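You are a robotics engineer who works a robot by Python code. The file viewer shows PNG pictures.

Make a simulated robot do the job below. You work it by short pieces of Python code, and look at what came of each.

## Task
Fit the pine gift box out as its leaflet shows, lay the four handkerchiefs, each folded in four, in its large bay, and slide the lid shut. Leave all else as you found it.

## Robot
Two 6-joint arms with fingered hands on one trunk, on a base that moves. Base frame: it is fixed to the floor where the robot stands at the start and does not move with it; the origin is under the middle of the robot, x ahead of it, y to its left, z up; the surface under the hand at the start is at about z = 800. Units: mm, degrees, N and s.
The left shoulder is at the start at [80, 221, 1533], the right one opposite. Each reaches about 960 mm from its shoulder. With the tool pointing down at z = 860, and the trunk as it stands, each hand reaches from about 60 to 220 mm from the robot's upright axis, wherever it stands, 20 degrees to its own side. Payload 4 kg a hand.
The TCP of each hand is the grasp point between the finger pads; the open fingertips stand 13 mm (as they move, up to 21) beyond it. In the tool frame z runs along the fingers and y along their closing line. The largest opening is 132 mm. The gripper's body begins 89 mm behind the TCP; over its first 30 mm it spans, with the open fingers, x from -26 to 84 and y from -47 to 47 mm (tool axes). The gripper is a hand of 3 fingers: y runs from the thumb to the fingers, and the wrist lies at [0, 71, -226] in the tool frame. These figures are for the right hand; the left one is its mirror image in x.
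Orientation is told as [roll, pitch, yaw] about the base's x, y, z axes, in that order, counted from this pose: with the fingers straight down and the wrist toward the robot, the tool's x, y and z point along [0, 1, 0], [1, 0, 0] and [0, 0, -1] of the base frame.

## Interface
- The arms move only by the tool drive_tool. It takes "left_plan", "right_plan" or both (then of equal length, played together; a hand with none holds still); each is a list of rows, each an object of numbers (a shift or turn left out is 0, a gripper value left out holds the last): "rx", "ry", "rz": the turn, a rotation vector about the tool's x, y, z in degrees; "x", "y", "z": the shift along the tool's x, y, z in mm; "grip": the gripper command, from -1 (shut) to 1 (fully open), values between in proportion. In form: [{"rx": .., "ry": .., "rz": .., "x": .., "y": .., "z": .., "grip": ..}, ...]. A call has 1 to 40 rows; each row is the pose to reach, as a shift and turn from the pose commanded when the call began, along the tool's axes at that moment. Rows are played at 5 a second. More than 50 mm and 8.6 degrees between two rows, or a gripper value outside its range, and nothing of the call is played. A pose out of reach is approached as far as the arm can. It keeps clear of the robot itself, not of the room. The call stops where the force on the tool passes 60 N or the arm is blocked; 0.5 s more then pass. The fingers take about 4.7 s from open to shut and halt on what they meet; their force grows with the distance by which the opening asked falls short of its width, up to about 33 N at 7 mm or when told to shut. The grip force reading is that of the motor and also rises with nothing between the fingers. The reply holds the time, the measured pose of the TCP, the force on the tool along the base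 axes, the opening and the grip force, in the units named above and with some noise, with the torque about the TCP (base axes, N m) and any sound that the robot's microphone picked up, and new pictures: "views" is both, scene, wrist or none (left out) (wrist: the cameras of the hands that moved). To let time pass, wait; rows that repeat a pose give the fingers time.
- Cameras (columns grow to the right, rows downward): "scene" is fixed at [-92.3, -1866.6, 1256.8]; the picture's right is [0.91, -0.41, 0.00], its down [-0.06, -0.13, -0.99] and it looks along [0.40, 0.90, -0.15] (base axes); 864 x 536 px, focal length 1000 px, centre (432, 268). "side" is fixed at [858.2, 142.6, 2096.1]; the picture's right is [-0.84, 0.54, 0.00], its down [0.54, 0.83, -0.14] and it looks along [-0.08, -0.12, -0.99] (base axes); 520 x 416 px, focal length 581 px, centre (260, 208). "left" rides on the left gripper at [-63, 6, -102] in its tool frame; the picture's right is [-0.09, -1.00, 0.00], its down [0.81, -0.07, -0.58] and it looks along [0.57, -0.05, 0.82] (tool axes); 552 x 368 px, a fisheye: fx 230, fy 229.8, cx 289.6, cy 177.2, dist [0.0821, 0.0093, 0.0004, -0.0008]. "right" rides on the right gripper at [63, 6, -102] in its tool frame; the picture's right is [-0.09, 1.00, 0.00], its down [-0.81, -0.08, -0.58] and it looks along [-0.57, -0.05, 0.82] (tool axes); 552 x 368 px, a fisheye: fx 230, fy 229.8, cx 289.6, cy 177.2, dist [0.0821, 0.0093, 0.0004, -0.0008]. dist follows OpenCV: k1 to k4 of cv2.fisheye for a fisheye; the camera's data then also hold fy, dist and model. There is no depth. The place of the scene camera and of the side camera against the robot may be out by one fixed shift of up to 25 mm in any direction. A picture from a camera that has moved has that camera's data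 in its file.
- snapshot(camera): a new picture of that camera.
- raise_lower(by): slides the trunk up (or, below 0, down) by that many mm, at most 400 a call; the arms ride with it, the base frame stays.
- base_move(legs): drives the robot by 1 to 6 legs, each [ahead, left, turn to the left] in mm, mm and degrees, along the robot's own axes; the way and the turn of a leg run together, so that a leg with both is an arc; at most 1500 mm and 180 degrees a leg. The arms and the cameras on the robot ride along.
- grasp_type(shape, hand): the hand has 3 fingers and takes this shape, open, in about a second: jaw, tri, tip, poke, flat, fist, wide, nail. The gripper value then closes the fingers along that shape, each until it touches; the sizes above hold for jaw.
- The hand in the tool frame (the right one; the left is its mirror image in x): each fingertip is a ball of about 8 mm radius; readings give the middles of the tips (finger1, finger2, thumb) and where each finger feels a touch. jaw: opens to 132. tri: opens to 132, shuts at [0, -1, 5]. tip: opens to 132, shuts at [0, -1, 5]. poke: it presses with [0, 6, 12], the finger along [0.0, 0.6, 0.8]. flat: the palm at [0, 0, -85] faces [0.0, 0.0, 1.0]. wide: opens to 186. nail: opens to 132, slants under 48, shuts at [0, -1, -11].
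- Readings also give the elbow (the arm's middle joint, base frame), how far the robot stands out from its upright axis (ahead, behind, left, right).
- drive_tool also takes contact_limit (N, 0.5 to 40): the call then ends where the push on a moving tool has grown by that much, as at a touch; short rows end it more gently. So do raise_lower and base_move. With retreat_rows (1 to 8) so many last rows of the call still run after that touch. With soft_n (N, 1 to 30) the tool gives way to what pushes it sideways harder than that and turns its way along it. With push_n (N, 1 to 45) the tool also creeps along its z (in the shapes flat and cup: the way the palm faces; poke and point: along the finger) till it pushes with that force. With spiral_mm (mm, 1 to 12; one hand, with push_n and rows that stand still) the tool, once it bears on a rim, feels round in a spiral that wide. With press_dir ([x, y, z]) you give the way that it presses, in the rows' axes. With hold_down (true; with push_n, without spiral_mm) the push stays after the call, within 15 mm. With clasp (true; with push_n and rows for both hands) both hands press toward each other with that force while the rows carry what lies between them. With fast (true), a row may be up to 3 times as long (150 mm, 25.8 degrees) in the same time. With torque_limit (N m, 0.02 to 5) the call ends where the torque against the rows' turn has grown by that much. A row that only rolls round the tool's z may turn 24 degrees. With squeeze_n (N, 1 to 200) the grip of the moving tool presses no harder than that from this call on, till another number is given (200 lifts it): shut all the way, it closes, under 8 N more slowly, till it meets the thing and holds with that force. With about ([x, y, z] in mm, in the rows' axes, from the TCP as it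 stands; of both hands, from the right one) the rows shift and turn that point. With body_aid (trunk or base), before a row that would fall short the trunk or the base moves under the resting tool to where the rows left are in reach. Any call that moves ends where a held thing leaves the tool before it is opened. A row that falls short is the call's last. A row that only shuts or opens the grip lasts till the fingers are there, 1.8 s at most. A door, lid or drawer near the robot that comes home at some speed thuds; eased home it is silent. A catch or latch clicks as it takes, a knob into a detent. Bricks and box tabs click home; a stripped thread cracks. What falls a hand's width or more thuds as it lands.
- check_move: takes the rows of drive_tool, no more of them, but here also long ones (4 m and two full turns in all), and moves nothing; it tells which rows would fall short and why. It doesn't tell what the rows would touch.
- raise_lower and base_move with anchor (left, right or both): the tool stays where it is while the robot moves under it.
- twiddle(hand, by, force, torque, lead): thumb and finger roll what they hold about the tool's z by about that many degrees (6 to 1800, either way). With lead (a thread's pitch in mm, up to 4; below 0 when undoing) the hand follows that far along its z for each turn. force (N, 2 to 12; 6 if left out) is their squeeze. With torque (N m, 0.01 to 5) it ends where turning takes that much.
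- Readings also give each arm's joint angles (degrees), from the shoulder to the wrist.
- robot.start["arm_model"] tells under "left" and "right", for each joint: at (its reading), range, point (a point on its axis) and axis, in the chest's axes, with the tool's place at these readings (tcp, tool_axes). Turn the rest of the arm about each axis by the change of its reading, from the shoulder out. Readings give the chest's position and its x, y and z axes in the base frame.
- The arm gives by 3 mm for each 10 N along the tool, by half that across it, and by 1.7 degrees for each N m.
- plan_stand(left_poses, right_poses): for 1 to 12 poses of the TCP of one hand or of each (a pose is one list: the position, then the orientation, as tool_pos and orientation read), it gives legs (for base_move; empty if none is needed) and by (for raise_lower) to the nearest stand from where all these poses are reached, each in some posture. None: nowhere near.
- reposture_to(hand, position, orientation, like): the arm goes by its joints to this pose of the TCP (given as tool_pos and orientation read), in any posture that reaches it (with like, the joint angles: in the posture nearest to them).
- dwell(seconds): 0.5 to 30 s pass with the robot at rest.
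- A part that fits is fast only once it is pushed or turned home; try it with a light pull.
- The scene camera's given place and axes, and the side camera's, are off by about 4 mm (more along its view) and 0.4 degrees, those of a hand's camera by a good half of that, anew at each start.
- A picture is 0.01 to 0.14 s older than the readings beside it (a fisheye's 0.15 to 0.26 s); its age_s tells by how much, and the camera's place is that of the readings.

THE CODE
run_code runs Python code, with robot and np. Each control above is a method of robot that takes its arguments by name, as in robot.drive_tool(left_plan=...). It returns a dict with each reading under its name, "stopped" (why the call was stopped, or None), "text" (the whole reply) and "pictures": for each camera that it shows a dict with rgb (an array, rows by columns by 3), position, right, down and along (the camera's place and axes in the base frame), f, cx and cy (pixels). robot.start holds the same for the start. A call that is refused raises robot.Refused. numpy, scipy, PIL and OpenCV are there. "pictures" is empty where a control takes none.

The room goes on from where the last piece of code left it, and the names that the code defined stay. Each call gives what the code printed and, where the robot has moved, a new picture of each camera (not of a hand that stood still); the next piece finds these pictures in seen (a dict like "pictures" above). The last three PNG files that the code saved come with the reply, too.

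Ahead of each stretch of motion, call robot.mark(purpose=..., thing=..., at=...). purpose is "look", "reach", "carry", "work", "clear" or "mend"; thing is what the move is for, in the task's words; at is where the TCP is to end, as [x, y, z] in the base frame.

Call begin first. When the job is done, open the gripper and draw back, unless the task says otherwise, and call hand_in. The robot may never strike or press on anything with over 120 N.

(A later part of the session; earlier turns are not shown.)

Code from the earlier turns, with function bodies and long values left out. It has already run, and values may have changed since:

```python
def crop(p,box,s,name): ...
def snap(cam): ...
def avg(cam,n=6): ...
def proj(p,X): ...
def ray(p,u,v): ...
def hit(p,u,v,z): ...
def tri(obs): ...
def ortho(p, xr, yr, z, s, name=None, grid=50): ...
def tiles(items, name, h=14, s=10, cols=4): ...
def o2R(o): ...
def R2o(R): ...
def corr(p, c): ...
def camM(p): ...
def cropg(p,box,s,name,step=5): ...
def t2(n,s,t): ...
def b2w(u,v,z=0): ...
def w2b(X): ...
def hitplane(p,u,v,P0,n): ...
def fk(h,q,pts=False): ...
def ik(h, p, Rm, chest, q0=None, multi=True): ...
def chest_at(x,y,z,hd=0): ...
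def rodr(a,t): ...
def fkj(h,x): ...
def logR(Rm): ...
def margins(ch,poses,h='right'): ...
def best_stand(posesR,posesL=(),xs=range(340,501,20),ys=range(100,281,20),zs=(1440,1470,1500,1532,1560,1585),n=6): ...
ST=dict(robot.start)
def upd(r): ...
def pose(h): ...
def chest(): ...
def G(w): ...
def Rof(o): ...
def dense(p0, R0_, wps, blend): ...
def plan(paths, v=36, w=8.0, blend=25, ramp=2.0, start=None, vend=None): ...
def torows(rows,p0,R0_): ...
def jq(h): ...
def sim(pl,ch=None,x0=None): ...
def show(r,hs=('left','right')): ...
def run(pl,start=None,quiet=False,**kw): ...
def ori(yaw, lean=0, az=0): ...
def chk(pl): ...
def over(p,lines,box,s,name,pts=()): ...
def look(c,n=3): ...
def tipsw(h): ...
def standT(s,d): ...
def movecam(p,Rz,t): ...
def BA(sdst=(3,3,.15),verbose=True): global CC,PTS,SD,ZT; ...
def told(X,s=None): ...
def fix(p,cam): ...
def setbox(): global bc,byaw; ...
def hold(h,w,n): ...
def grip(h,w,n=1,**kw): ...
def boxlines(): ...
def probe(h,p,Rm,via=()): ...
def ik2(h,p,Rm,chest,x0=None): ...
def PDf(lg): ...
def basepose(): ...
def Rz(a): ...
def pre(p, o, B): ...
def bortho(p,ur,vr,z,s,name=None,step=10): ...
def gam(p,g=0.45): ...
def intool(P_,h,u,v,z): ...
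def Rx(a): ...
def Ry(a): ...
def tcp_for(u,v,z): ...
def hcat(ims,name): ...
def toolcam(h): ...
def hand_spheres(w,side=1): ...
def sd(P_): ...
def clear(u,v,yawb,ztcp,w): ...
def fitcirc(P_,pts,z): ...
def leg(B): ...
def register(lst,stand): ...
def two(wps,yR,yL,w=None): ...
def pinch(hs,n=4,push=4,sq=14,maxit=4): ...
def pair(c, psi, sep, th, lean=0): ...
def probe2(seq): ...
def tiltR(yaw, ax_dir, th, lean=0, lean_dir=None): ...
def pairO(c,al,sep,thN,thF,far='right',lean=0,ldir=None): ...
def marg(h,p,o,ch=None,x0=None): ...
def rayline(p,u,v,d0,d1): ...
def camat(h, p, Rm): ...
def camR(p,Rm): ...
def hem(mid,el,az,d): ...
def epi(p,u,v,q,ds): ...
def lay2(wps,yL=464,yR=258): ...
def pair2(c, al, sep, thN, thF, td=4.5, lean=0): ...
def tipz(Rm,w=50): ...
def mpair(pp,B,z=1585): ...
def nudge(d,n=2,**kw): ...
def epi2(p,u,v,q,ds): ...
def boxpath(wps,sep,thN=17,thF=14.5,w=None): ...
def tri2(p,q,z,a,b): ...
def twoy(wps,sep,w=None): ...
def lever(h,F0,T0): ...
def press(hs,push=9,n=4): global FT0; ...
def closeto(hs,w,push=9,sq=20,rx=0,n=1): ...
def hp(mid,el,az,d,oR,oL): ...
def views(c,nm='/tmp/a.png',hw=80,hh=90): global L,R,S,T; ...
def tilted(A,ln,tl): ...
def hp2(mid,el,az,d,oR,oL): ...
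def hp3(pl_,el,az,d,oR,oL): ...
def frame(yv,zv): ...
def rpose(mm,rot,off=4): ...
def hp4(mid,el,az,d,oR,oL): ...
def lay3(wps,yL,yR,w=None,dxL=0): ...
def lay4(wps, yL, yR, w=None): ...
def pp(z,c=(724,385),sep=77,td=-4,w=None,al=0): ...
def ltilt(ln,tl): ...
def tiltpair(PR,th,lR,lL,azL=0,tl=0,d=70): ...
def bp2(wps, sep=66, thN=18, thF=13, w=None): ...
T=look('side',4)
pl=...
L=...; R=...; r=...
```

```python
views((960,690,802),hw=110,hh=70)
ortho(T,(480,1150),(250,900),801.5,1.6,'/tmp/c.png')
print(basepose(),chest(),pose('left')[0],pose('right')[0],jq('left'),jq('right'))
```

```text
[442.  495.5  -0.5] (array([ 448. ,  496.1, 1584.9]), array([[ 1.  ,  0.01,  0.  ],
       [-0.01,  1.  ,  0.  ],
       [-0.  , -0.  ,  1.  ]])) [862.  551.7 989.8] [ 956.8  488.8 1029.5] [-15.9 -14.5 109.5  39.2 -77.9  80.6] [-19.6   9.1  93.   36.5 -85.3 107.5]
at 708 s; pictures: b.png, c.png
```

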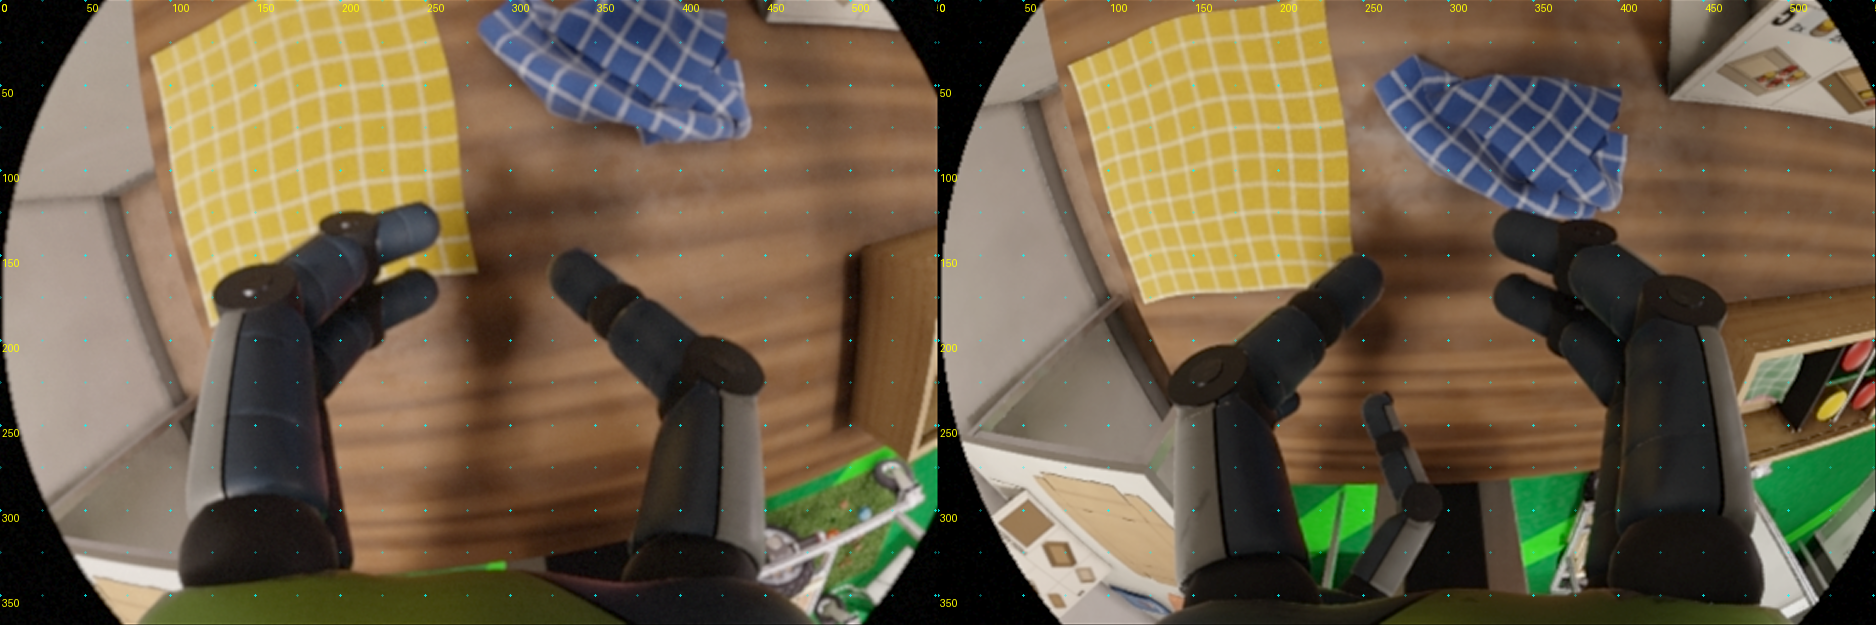

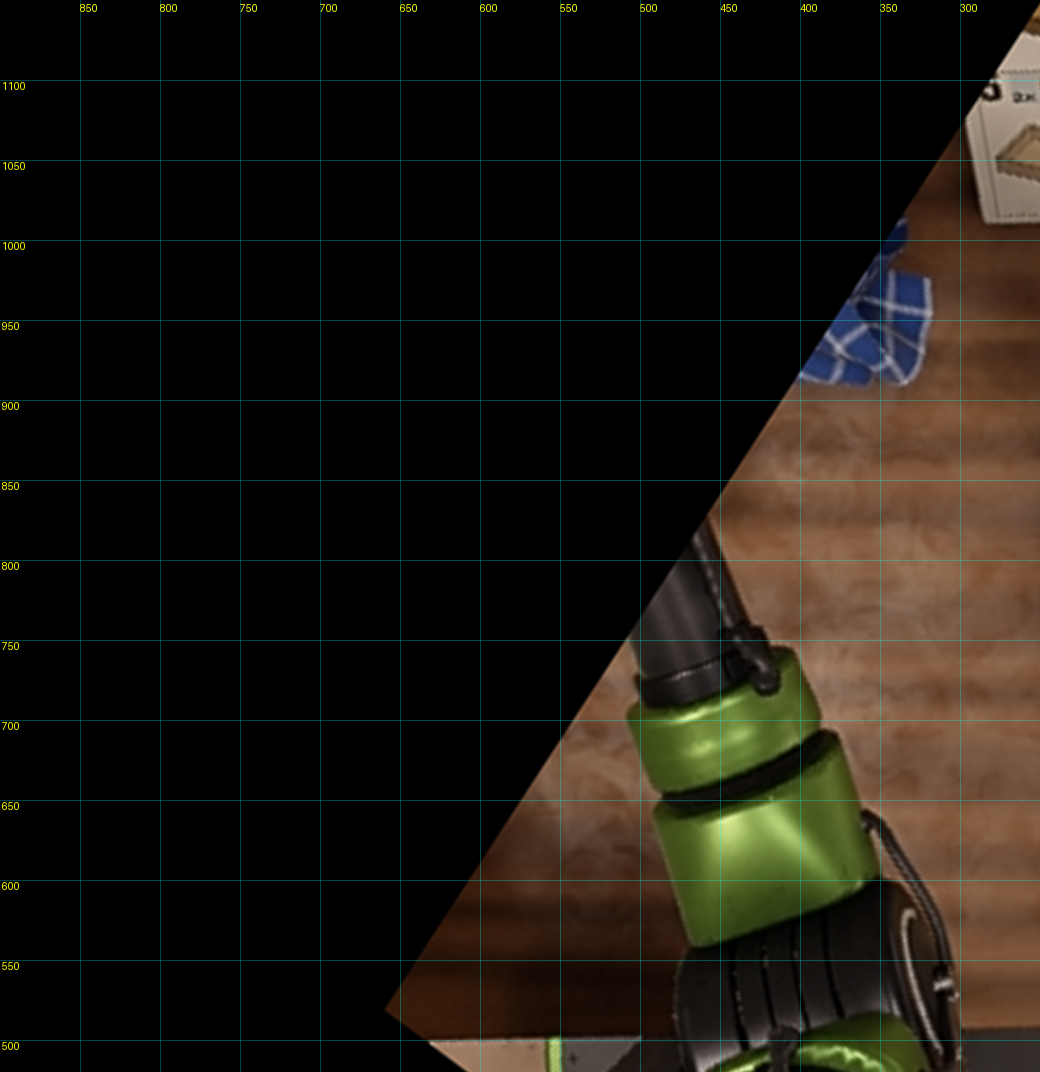

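```python
for cz in (1585,1565,1555,1540,1520):
    ch=chest_at(442,495.5,cz,-0.5)
    print(cz,'R',[marg('right',p,o,ch) for p,o in [((861,593,812),ori(-14,0,0)),((861,593,870),ori(-14,6,0)),((840,593,905),ori(-14,15,0)),((780,593,905),ori(-25,20,0)),((760,593,905),ori(-30,20,0)),((900,593,824),ori(-14,12,0)),((930,593,824),ori(-14,12,0))]],
      'L',[marg('left',p,o,ch) for p,o in [((863,806,812),ori(172,0,0)),((863,806,870),ori(172,0,0)),((840,806,905),ori(172,0,0)),((780,806,905),ori(172,0,0)),((760,806,905),ori(165,0,0)),((900,806,824),ori(172,10,180)),((930,806,824),ori(172,0,0))]])
```

```text
1585 R [-99, 22, 19, 30, 29, -99, -99] L [15, 11, 6, -2, -3, 24, 25]
1565 R [-99, 17, 16, 27, 29, 27, -99] L [13, 10, 6, -2, -4, 23, 23]
1555 R [-99, 15, 14, 25, 29, 31, 8] L [13, 10, 5, -3, -4, 22, 23]
1540 R [24, 13, 12, 23, 27, 27, 27] L [12, 9, 5, -3, -5, 21, 22]
1520 R [18, 9, 9, 20, 24, 22, 25] L [11, 9, 5, -4, -5, 20, 21]
at 708 s; pictures: none, as the robot has not moved
```

```python
robot.mark(purpose='reach',thing='yellow handkerchief',at=[861,593,815])
r=upd(robot.raise_lower(by=-45)); show(r); print(chest()[0])
pl=plan({'right':[((900,548,935),ori(-52,12,0),30),((861,593,870),ori(-14,6,0),30),((861,593,823),ori(-14,0,0),30)],
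         'left':[((865,700,925),ori(125,8,0),30),((863,806,870),ori(172,0,0),30),((863,806,823),ori(172,0,0),30)]},v=[36,36,22])
if chk(pl):
    r=run(pl)
    L=look('left');R=look('right')
    hcat([ortho(L,(790,930),(740,870),801.5,6,None,10),ortho(R,(790,930),(530,660),801.5,6,None,10)],'/tmp/a.png')
    print([t.round(0) for t in tipsw('left')],[t.round(0) for t in tipsw('right')])
```

```text
t 708.8 stopped: None
  left [862.6, 551.3, 945.5] [-20.2, -1.6, 74.4] F [1.1, -0.8, -0.7] T [0.12, 0.14, -0.01] w 34.6 gf 0.1
  right [956.8, 489.2, 985.6] [4.9, -0.2, -87.7] F [-0.9, 0.2, 0.3] T [-0.08, -0.13, -0.03] w 33.9 gf 0.1
   | stops so far: 1
[ 448.4  496.1 1539.7]
right 17 rows; margins [28, 27, 26, 25, 24, 23, 23, 22, 19, 17, 16, 14, 13, 13, 16, 19, 21] end [-37.  29.  35.  30. -92.  44.] max dj 10
left 17 rows; margins [17, 16, 15, 15, 14, 13, 11, 10, 9, 9, 8, 8, 9, 9, 10, 11, 11] end [ 21. -12.  88.  26. -43. 138.] max dj 7
every row is in reach
t 713.5 stopped: None
  right [860.8, 592.3, 821.6] [-0.1, 0.1, -13.9] F [0.1, 0.3, 0.4] T [-0.05, 0.02, 0.01] w 28.8 gf 0.0
  left [862.3, 806.7, 822.7] [-0.2, -0.2, 172.0] F [-0.2, 0.2, 0.0] T [-0.03, -0.02, 0.0] w 30.1 gf 0.0
   | left joints allow a turn about the tool's z of: [330.0, -20.0]
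   | right joints allow a turn about the tool's z of: [110.0, -30.0]
   | stops so far: 1
[array([842., 822., 818.]), array([838., 798., 818.]), array([886., 803., 818.])] [array([885., 599., 816.]), array([879., 576., 816.]), array([838., 598., 818.])]
at 714 s; pictures: scene, right, left, side, a.png
```

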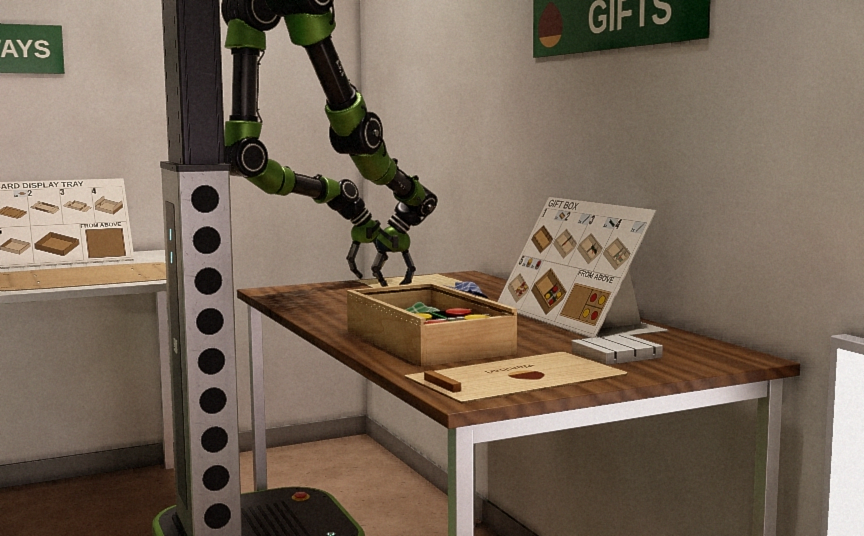

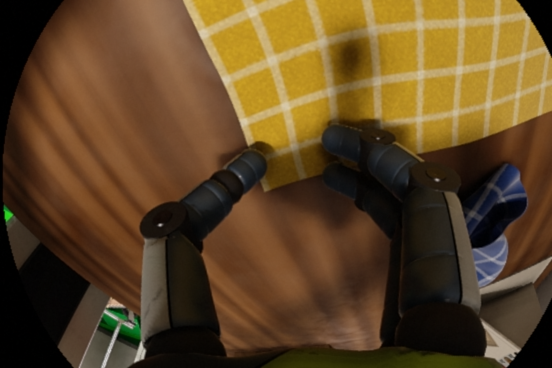

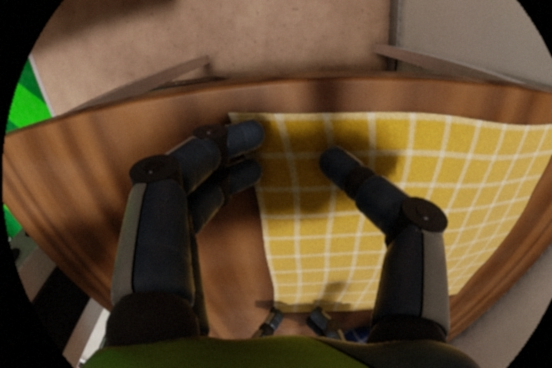

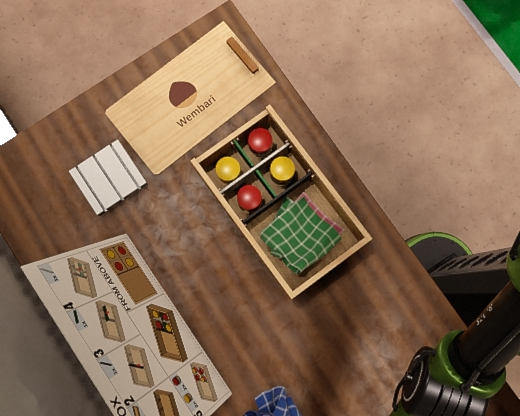

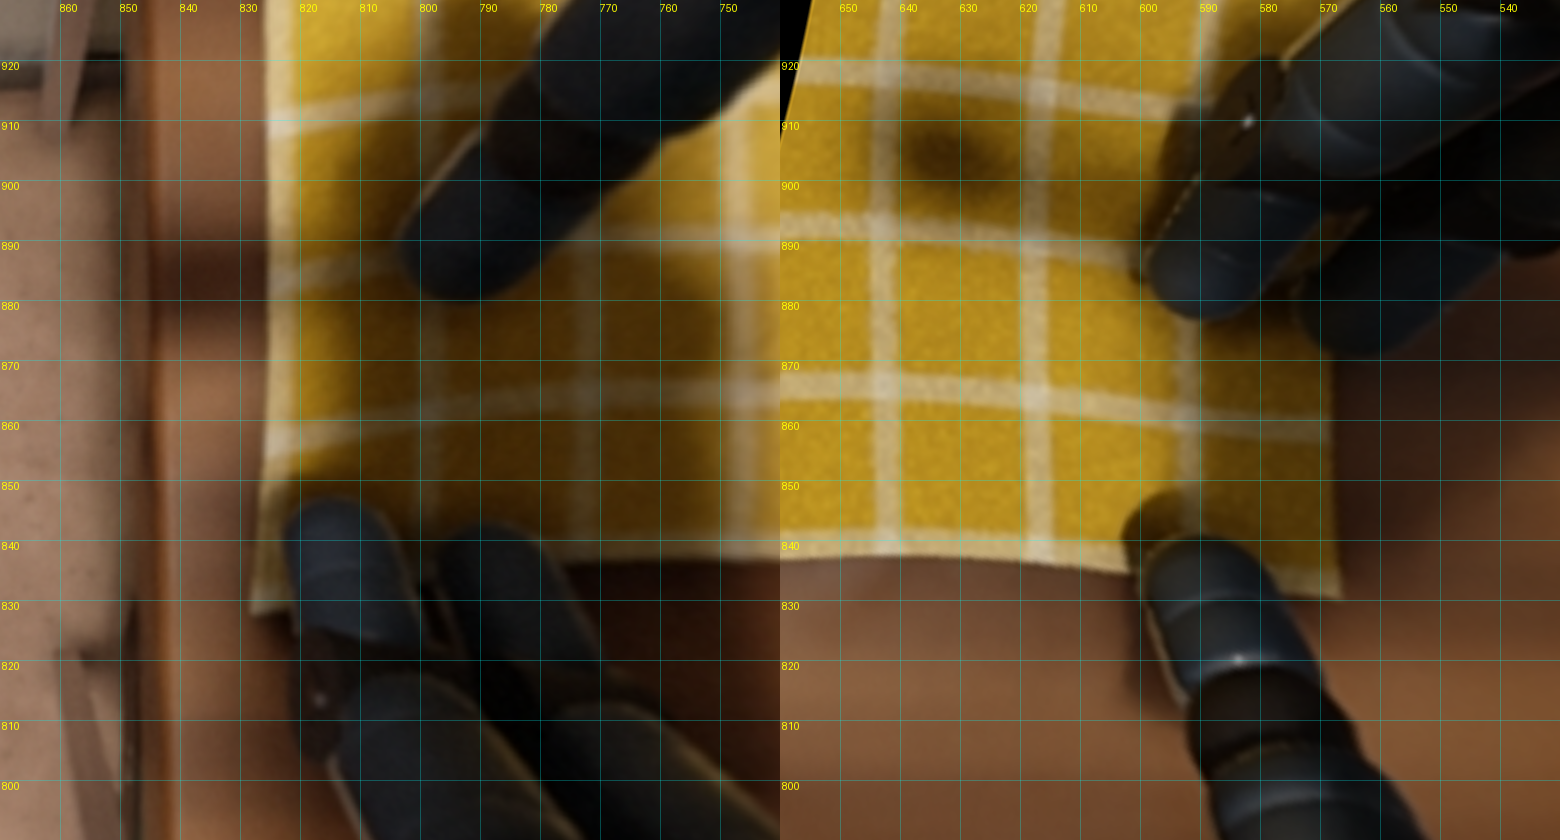

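```python
robot.mark(purpose='work',thing='yellow handkerchief',at=[863,593,812])
FT0={h:(np.array(ST[h+'_wrist_force']),np.array(ST[h+'_wrist_torque'])) for h in ('left','right')}
pl={}
for h,v in {'left':(3,0,-7),'right':(3,0,-6)}.items():
    p0,R0=pose(h); t=R0.T@np.asarray(v,float)
    pl[h+'_plan']=[{'x':float(t[0]),'y':float(t[1]),'z':float(t[2])}]
r=upd(robot.drive_tool(**pl))
r=press(['left','right'],push=9)
```

```text
left z 814.3 Fz, lever x, lever y(+fingers) (10.4, 3, -1) None [[-11.8, 22.7, 5.2], [11.8, 22.8, 4.8], [-0.5, -23.4, 4.3]]
right z 814.4 Fz, lever x, lever y(+fingers) (8.0, 9, -15) [None, None, [-0.3, -25.9, 15.3]] [[12.4, 22.0, 5.2], [-11.6, 22.0, 5.3], [-0.3, -23.2, 4.1]]
at 716 s; pictures: scene, right, left, side
```

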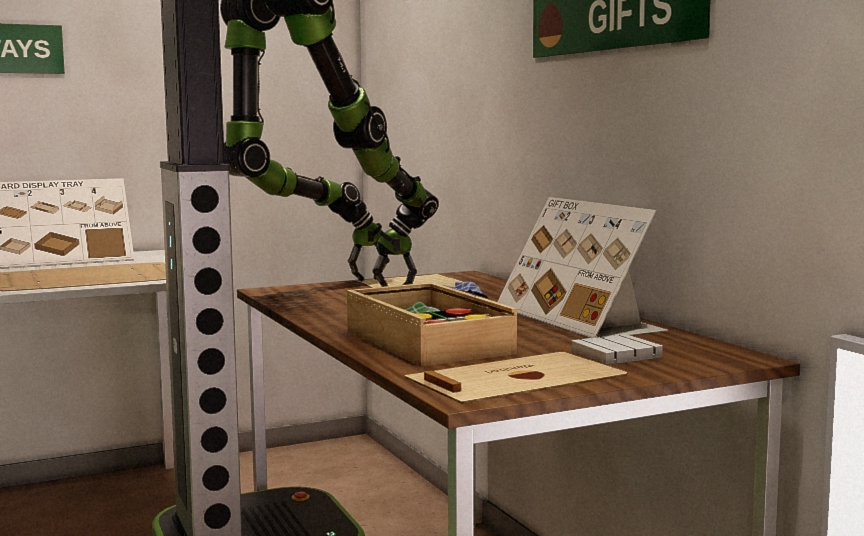

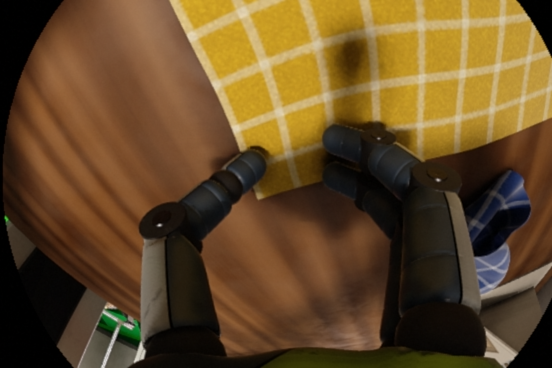

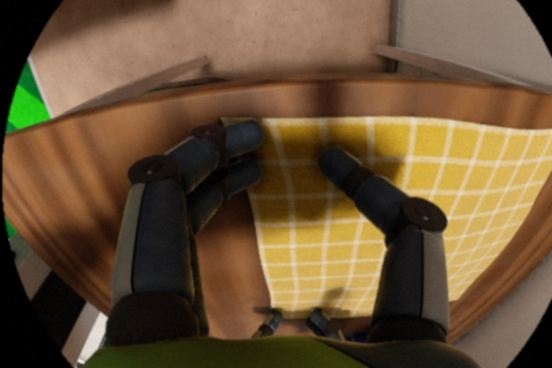

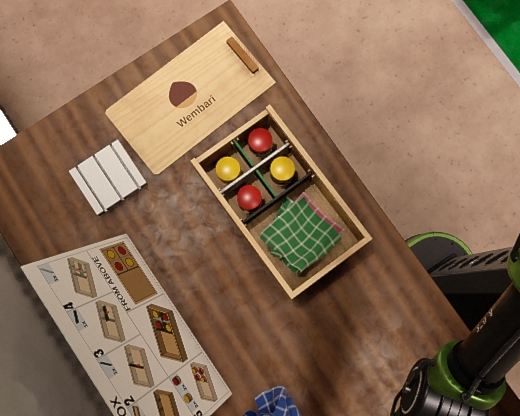

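```python
r=closeto(['left','right'],0,9,20,rx={'left':0,'right':1.5},n=3)
```

```text
left z 814.4 w 4.8 gf 0.1 (7.9, 5, -4) None [[-11.7, 11.1, 5.5], [11.8, 10.7, 5.1], [0.5, -10.4, 4.0]]
right z 814.1 w 1.9 gf 0.1 (9.3, -5, -24) [None, None, [1.3, -8.2, 15.7]] [[12.7, 8.7, 4.8], [-11.8, 8.8, 5.3], [0.7, -8.9, 4.4]]
at 717 s; pictures: scene, right, left, side
```

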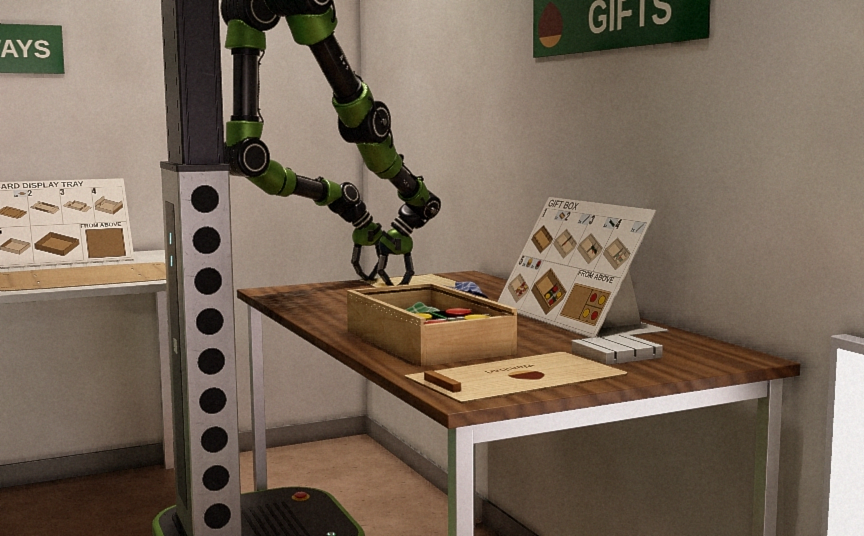

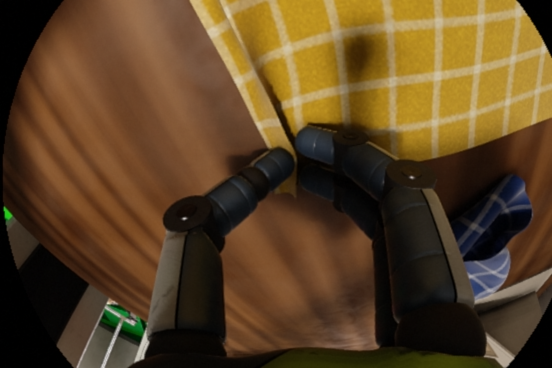

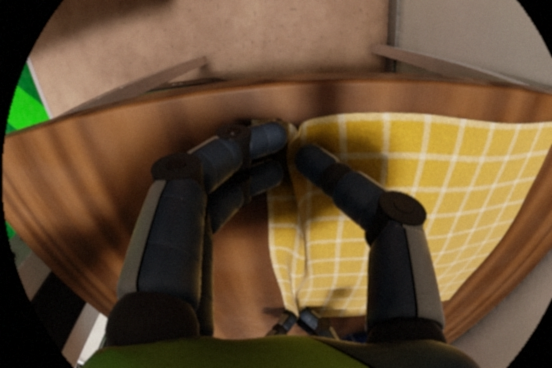

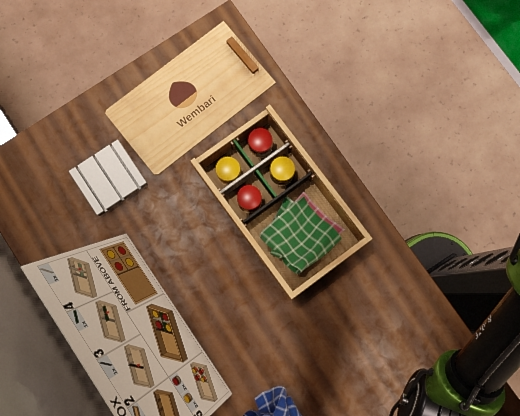

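```python
r=closeto(['left','right'],0,8,20,n=3)
print(r['text'][-600:])
```

```text
left z 814.3 w 0.0 gf 20.2 (4.3, 12, -11) None [[-11.8, 2.1, 3.8], [10.9, 4.7, 5.1], [0.2, -8.2, 4.1]]
right z 814.5 w 0.0 gf 20.2 (7.3, -11, -34) None [[11.7, 3.7, 3.0], [-12.2, 4.5, 4.7], [0.5, -5.0, 3.7]]
finger_force: 20.2
right_shape: jaw
right_fingertips: [[11.7, 3.7, 3.0], [-12.2, 4.5, 4.7], [0.5, -5.0, 3.7]]
right_joint angles: [-36.4, 34.4, 0.0, 23.7, 30.4, -88.2, 40.5]
right_elbow: [720.0, 417.0, 1252.0]
left joints allow a turn about the tool's z of: [330.0, -20.0]
right joints allow a turn about the tool's z of: [120.0, 0.0]
trunk travel left (down, up): [-793.0, 47.0]
robot x, y, heading: [442.0, 495.5, -0.5]
stands out: [560.0, 290.0, 400.0, 320.0]
chest position: [447.2, 496.7, 1539.9]
chest axes: [[1.0, -0.009, -0.0011], [0.009, 1.0, -0.0006], [0.0011, 0.0006, 1.0]]
stops so far: 1
at 719 s; pictures: scene, side
```

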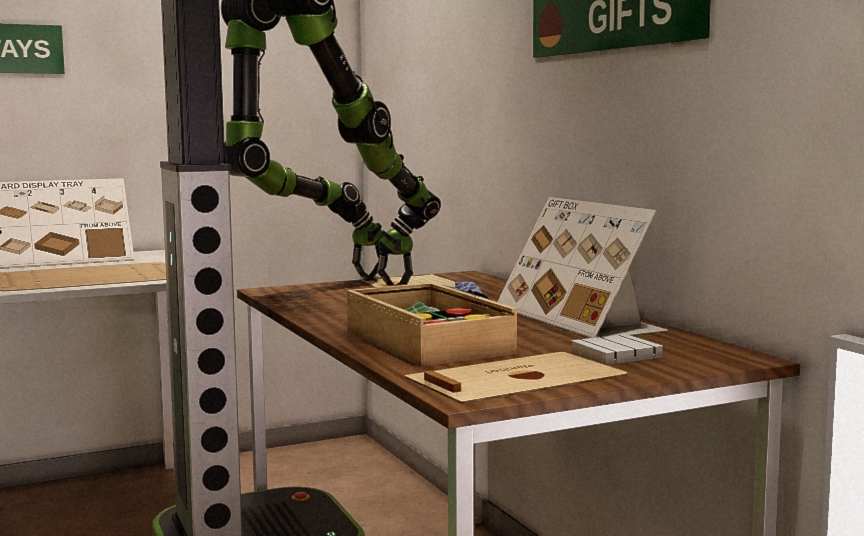

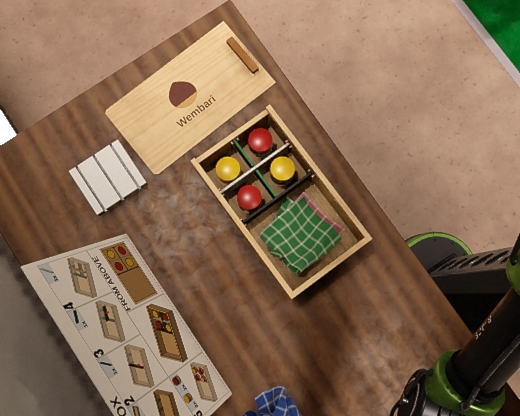

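```python
L=look('left');R=look('right')
hcat([cropg(gam(L,0.7),(180,60,440,330),3.5,None,20),cropg(gam(R,0.7),(150,0,410,270),3.5,None,20)],'/tmp/a.png')
hcat([ortho(L,(800,1120),(540,860),801.5,2.8,None,20),ortho(R,(800,1120),(540,860),801.5,2.8,None,20)],'/tmp/b.png')
print(pose('left')[0],pose('right')[0])
pl=plan({'right':[((862,594,835),ori(-14,2,0),None),((845,594,880),ori(-16,10,0),None),((800,594,915),ori(-25,18,0),None),((765,594,915),ori(-28,20,0),None)],
         'left':[((863,804,835),ori(172,2,180),None),((846,804,880),ori(172,8,180),None),((801,804,915),ori(170,14,180),None),((766,804,915),ori(168,18,180),None)]},v=[12,20,22,20])
chk(pl)
```

```text
[866.3 806.2 814.3] [865.4 593.4 814.5]
right 11 rows; margins [20, 21, 18, 16, 14, 14, 16, 19, 21, 23, 24] end [-52.  -3.  96.  24. -89.  77.] max dj 12
left 11 rows; margins [12, 12, 12, 11, 11, 10, 9, 8, 7, 6, 5] end [ 23. -18. 111.  16. -76. 145.] max dj 5
every row is in reach
at 719 s; pictures: scene, side, a.png, b.png
```

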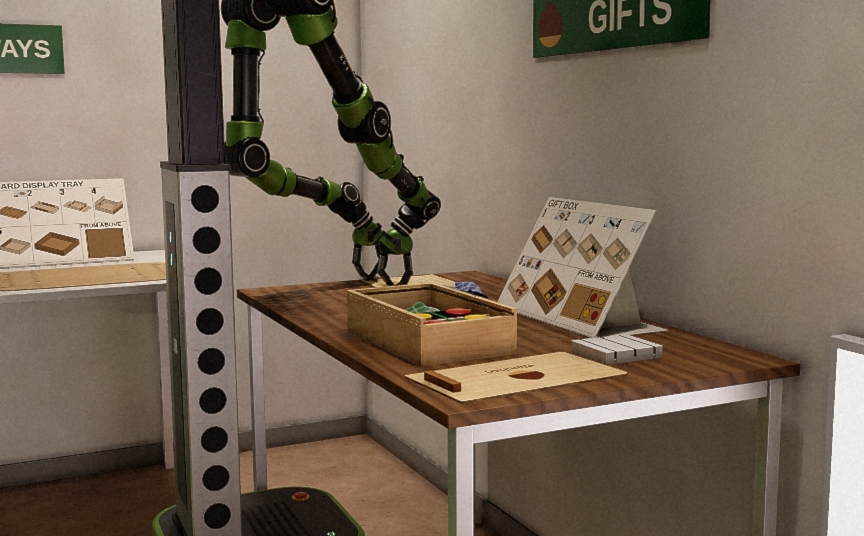

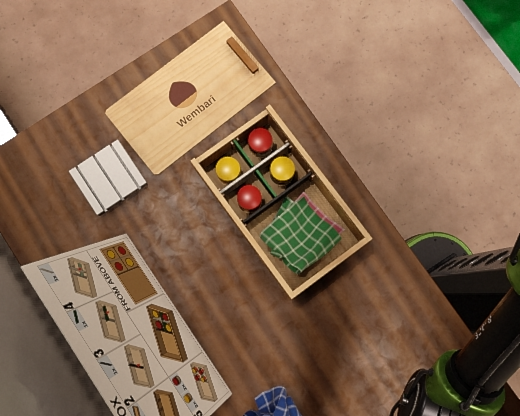

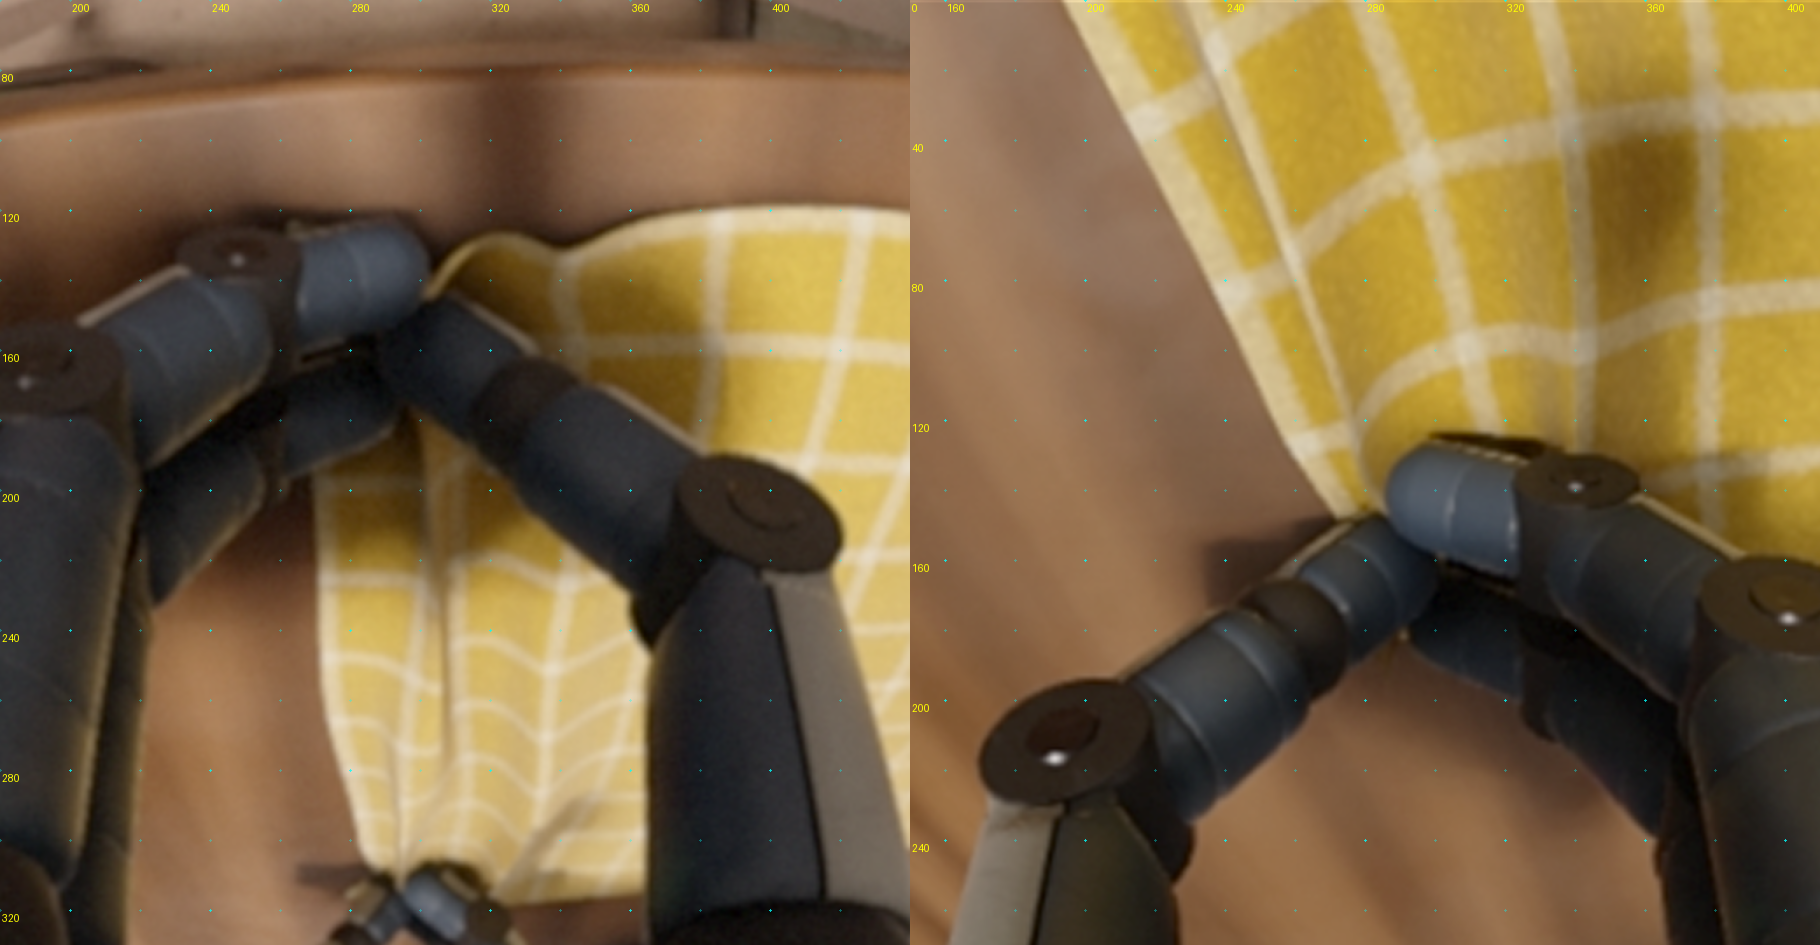

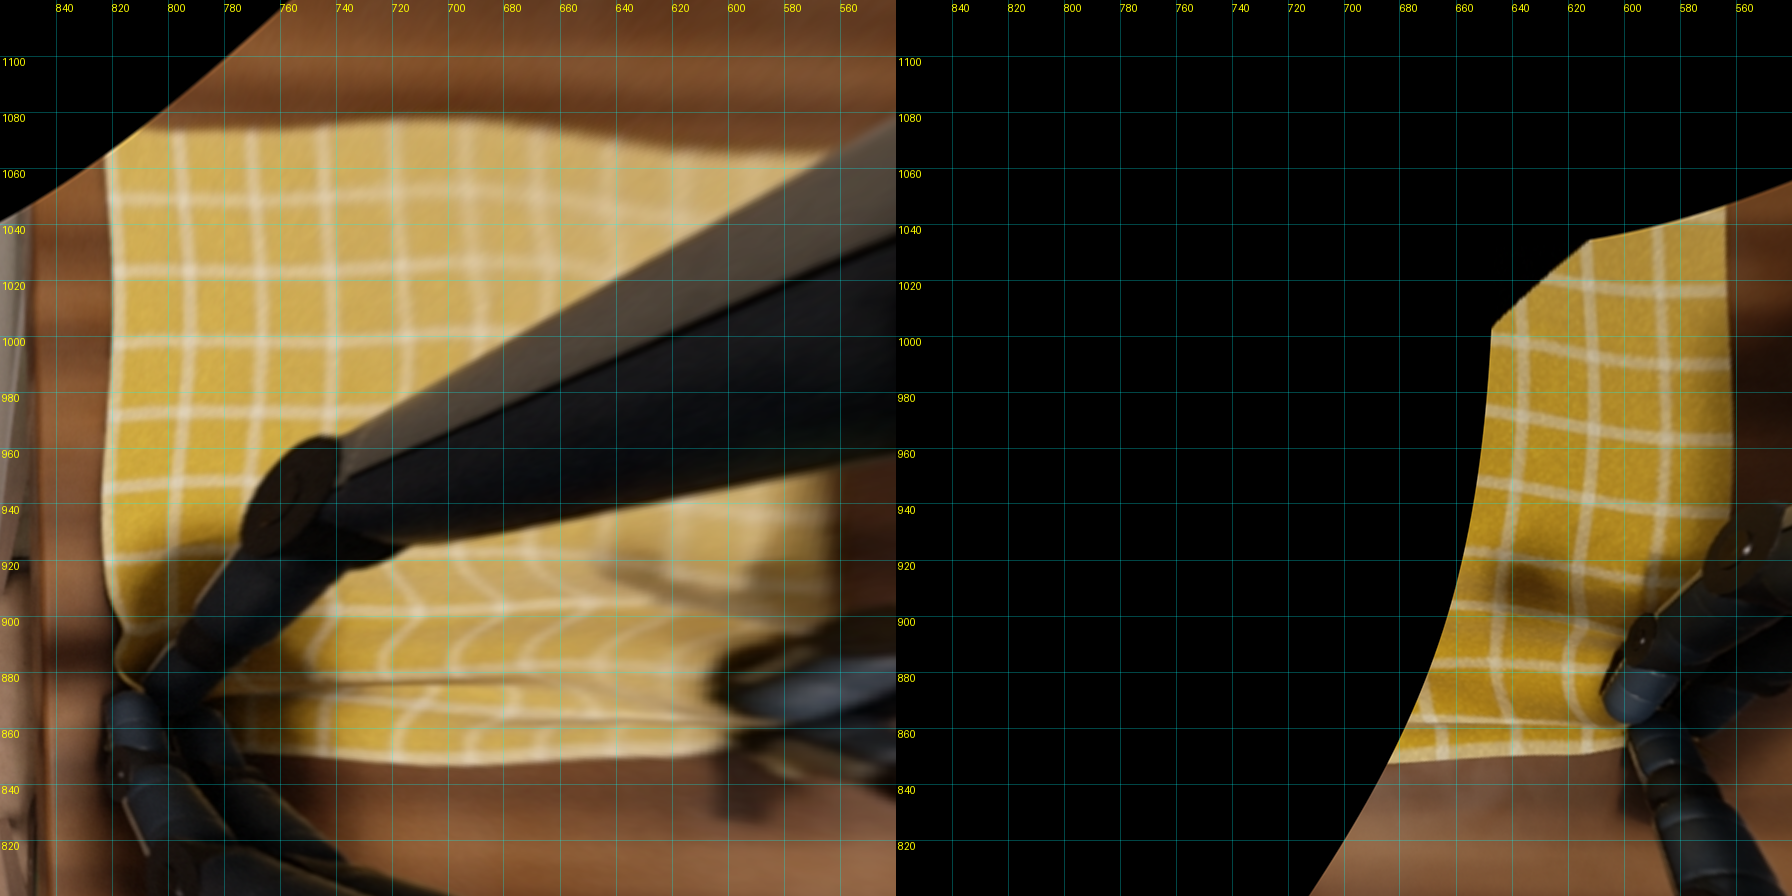

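```python
robot.mark(purpose='work',thing='yellow handkerchief',at=[765,594,915])
r=run(pl)
print(ST['left_fingertips'],ST['right_fingertips'])
L=look('left');R=look('right')
hcat([ortho(L,(740,1060),(540,860),801.5,2.8,None,20),ortho(R,(740,1060),(540,860),801.5,2.8,None,20)],'/tmp/b.png')
```

```text
t 721.4 stopped: None
  right [763.3, 592.4, 913.2] [9.7, -17.7, -29.8] F [-1.2, -1.3, -1.5] T [0.31, -0.2, 0.03] w 0.0 gf 19.7
  left [765.0, 804.1, 912.3] [4.1, -17.8, 167.2] F [-0.6, -0.2, 0.3] T [-0.11, -0.1, 0.03] w 0.0 gf 19.5
   | left joints allow a turn about the tool's z of: [60.0, -20.0]
   | right joints allow a turn about the tool's z of: [80.0, -50.0]
   | stops so far: 1
[[-11.8, 2.1, 3.8], [10.9, 4.7, 5.1], [0.4, -6.9, 4.4]] [[11.7, 3.7, 3.0], [-12.2, 4.5, 4.7], [0.5, -5.0, 3.7]]
at 721 s; pictures: scene, right, left, side, b.png
```

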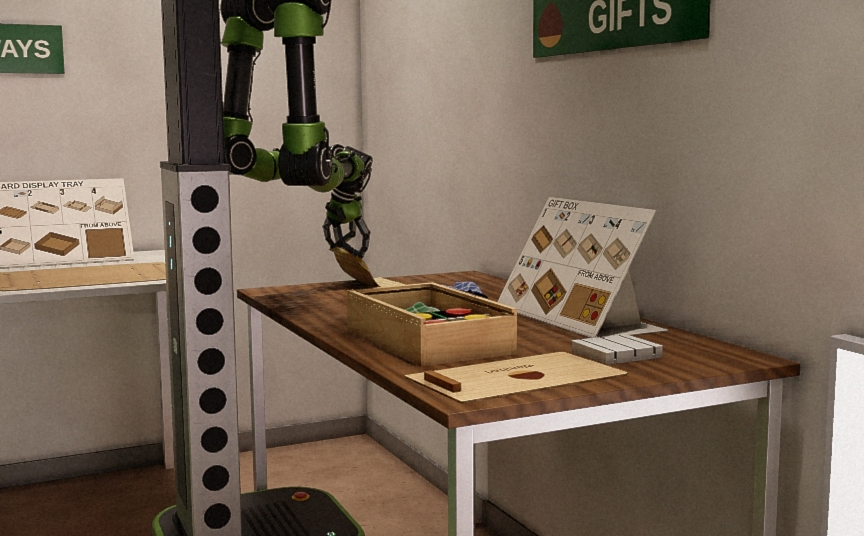

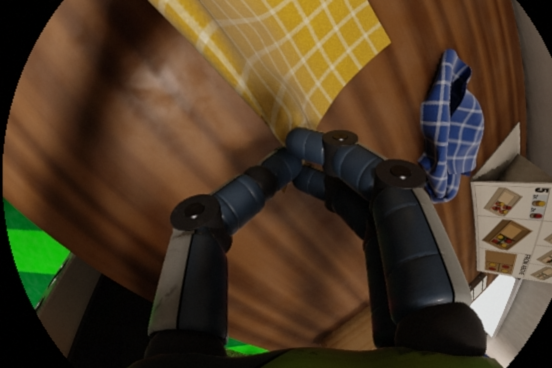

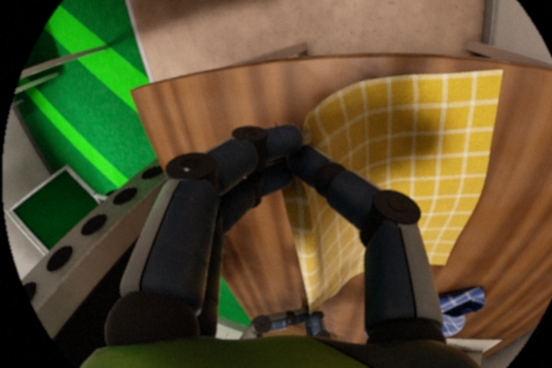

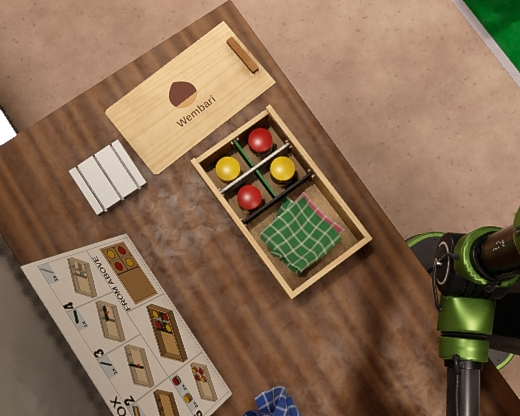

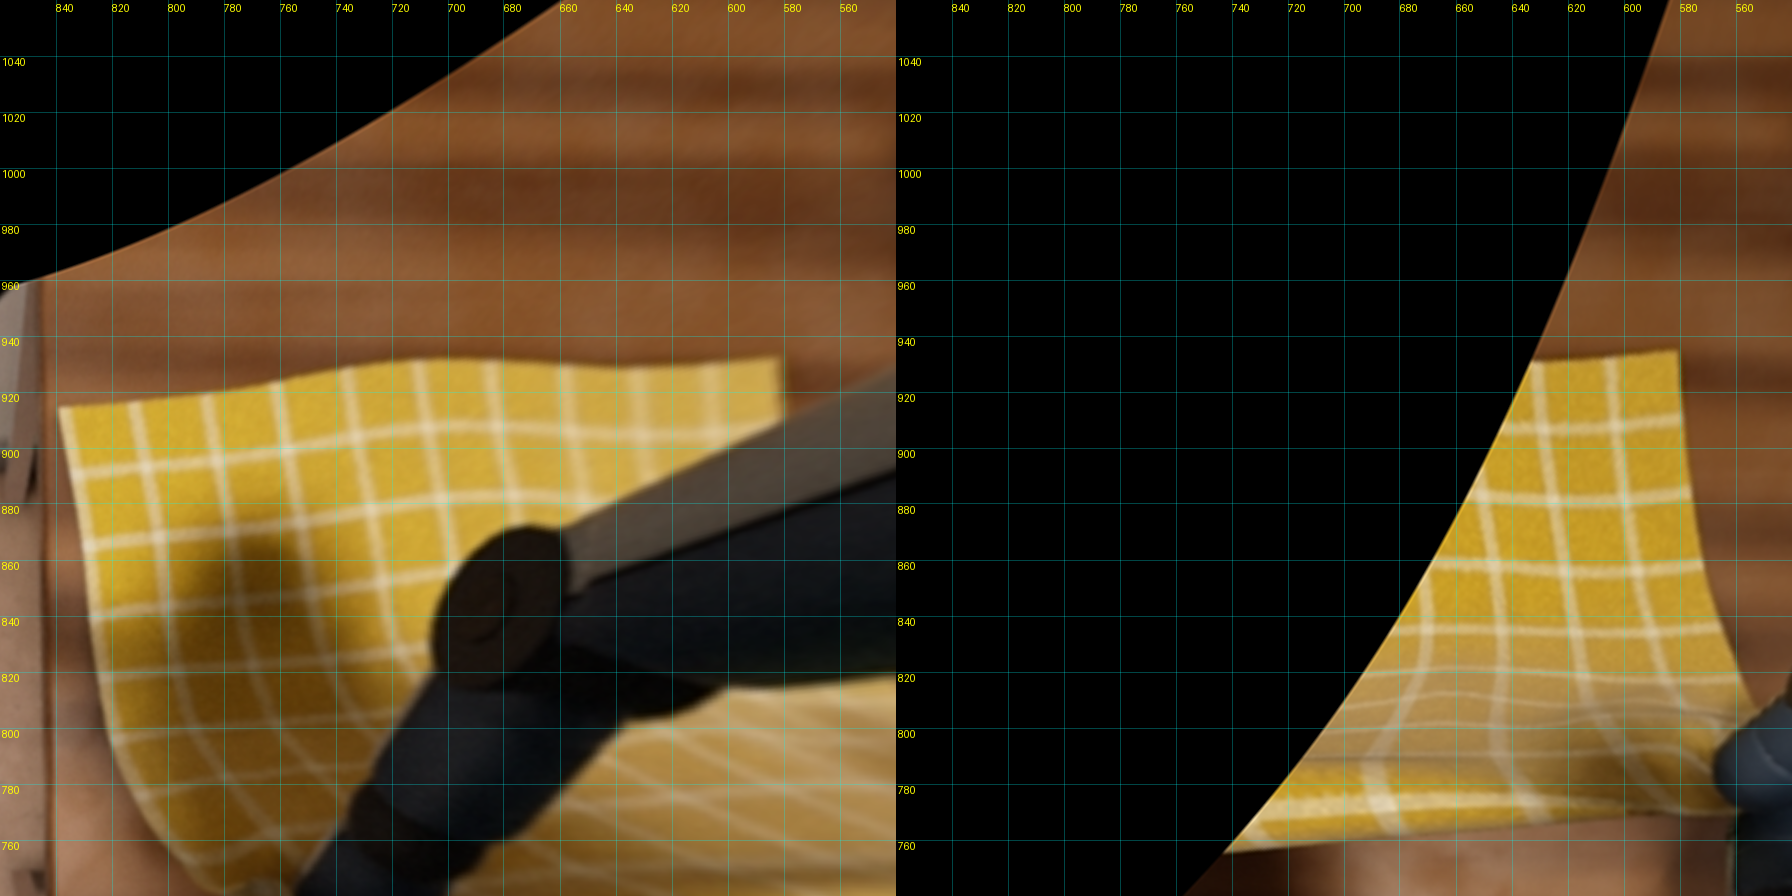

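```python
print([ (ln,marg('right',(892,606,826),ori(-12,ln,0))) for ln in (0,3,6,9)],[ (ln,marg('left',(868,815,826),ori(176,ln,180))) for ln in (0,10,20,30)])
pl=plan({'right':[((820,598,905),ori(-22,15,0),None),((858,602,874),ori(-16,9,0),None),((882,605,845),ori(-13,6,0),None),((890,606,827),ori(-12,6,0),None)],
         'left':[((812,808,903),ori(171,18,180),None),((842,811,872),ori(174,18,180),None),((863,814,843),ori(176,18,180),None),((870,815,826),ori(176,18,180),None)]},v=[22,20,16,12])
if chk(pl):
    robot.mark(purpose='work',thing='yellow handkerchief',at=[890,606,827])
    r=run(pl)
    print(ST['left_fingertips'],ST['right_fingertips'])
    L=look('left');R=look('right')
    hcat([ortho(L,(740,1000),(540,860),803,2.8,None,20),ortho(R,(740,1000),(540,860),803,2.8,None,20)],'/tmp/a.png')
    hcat([cropg(gam(L,0.7),(0,0,552,368),1.7,None,25),cropg(gam(R,0.7),(0,0,552,368),1.7,None,25)],'/tmp/b.png')
```

```text
[(0, -99), (3, 9), (6, 26), (9, 26)] [(0, 12), (10, 18), (20, 13), (30, 10)]
right 12 rows; margins [23, 21, 19, 17, 15, 15, 16, 17, 19, 22, 25, 26] end [-38.  32.  32.  26. -87.  42.] max dj 9
left 12 rows; margins [6, 8, 10, 12, 14, 16, 15, 14, 13, 13, 14, 14] end [ 17.  -1.  79.  10. -59. 156.] max dj 4
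every row is in reach
t 724.3 stopped: None
  right [890.5, 607.4, 826.1] [1.4, -5.9, -12.0] F [-0.2, -0.4, 0.7] T [0.11, -0.02, -0.03] w 0.0 gf 19.4
  left [870.5, 815.9, 826.3] [1.3, -17.9, 175.7] F [-1.1, 0.1, 1.4] T [-0.11, -0.19, 0.04] w 0.0 gf 20.3
   | left joints allow a turn about the tool's z of: [330.0, -10.0]
   | right joints allow a turn about the tool's z of: [120.0, -20.0]
   | stops so far: 1
[[-11.8, 2.1, 3.8], [10.9, 4.7, 5.1], [0.4, -6.9, 4.4]] [[11.7, 3.7, 3.0], [-12.2, 4.5, 4.7], [0.5, -5.0, 3.7]]
at 725 s; pictures: scene, right, left, side, a.png, b.png
```

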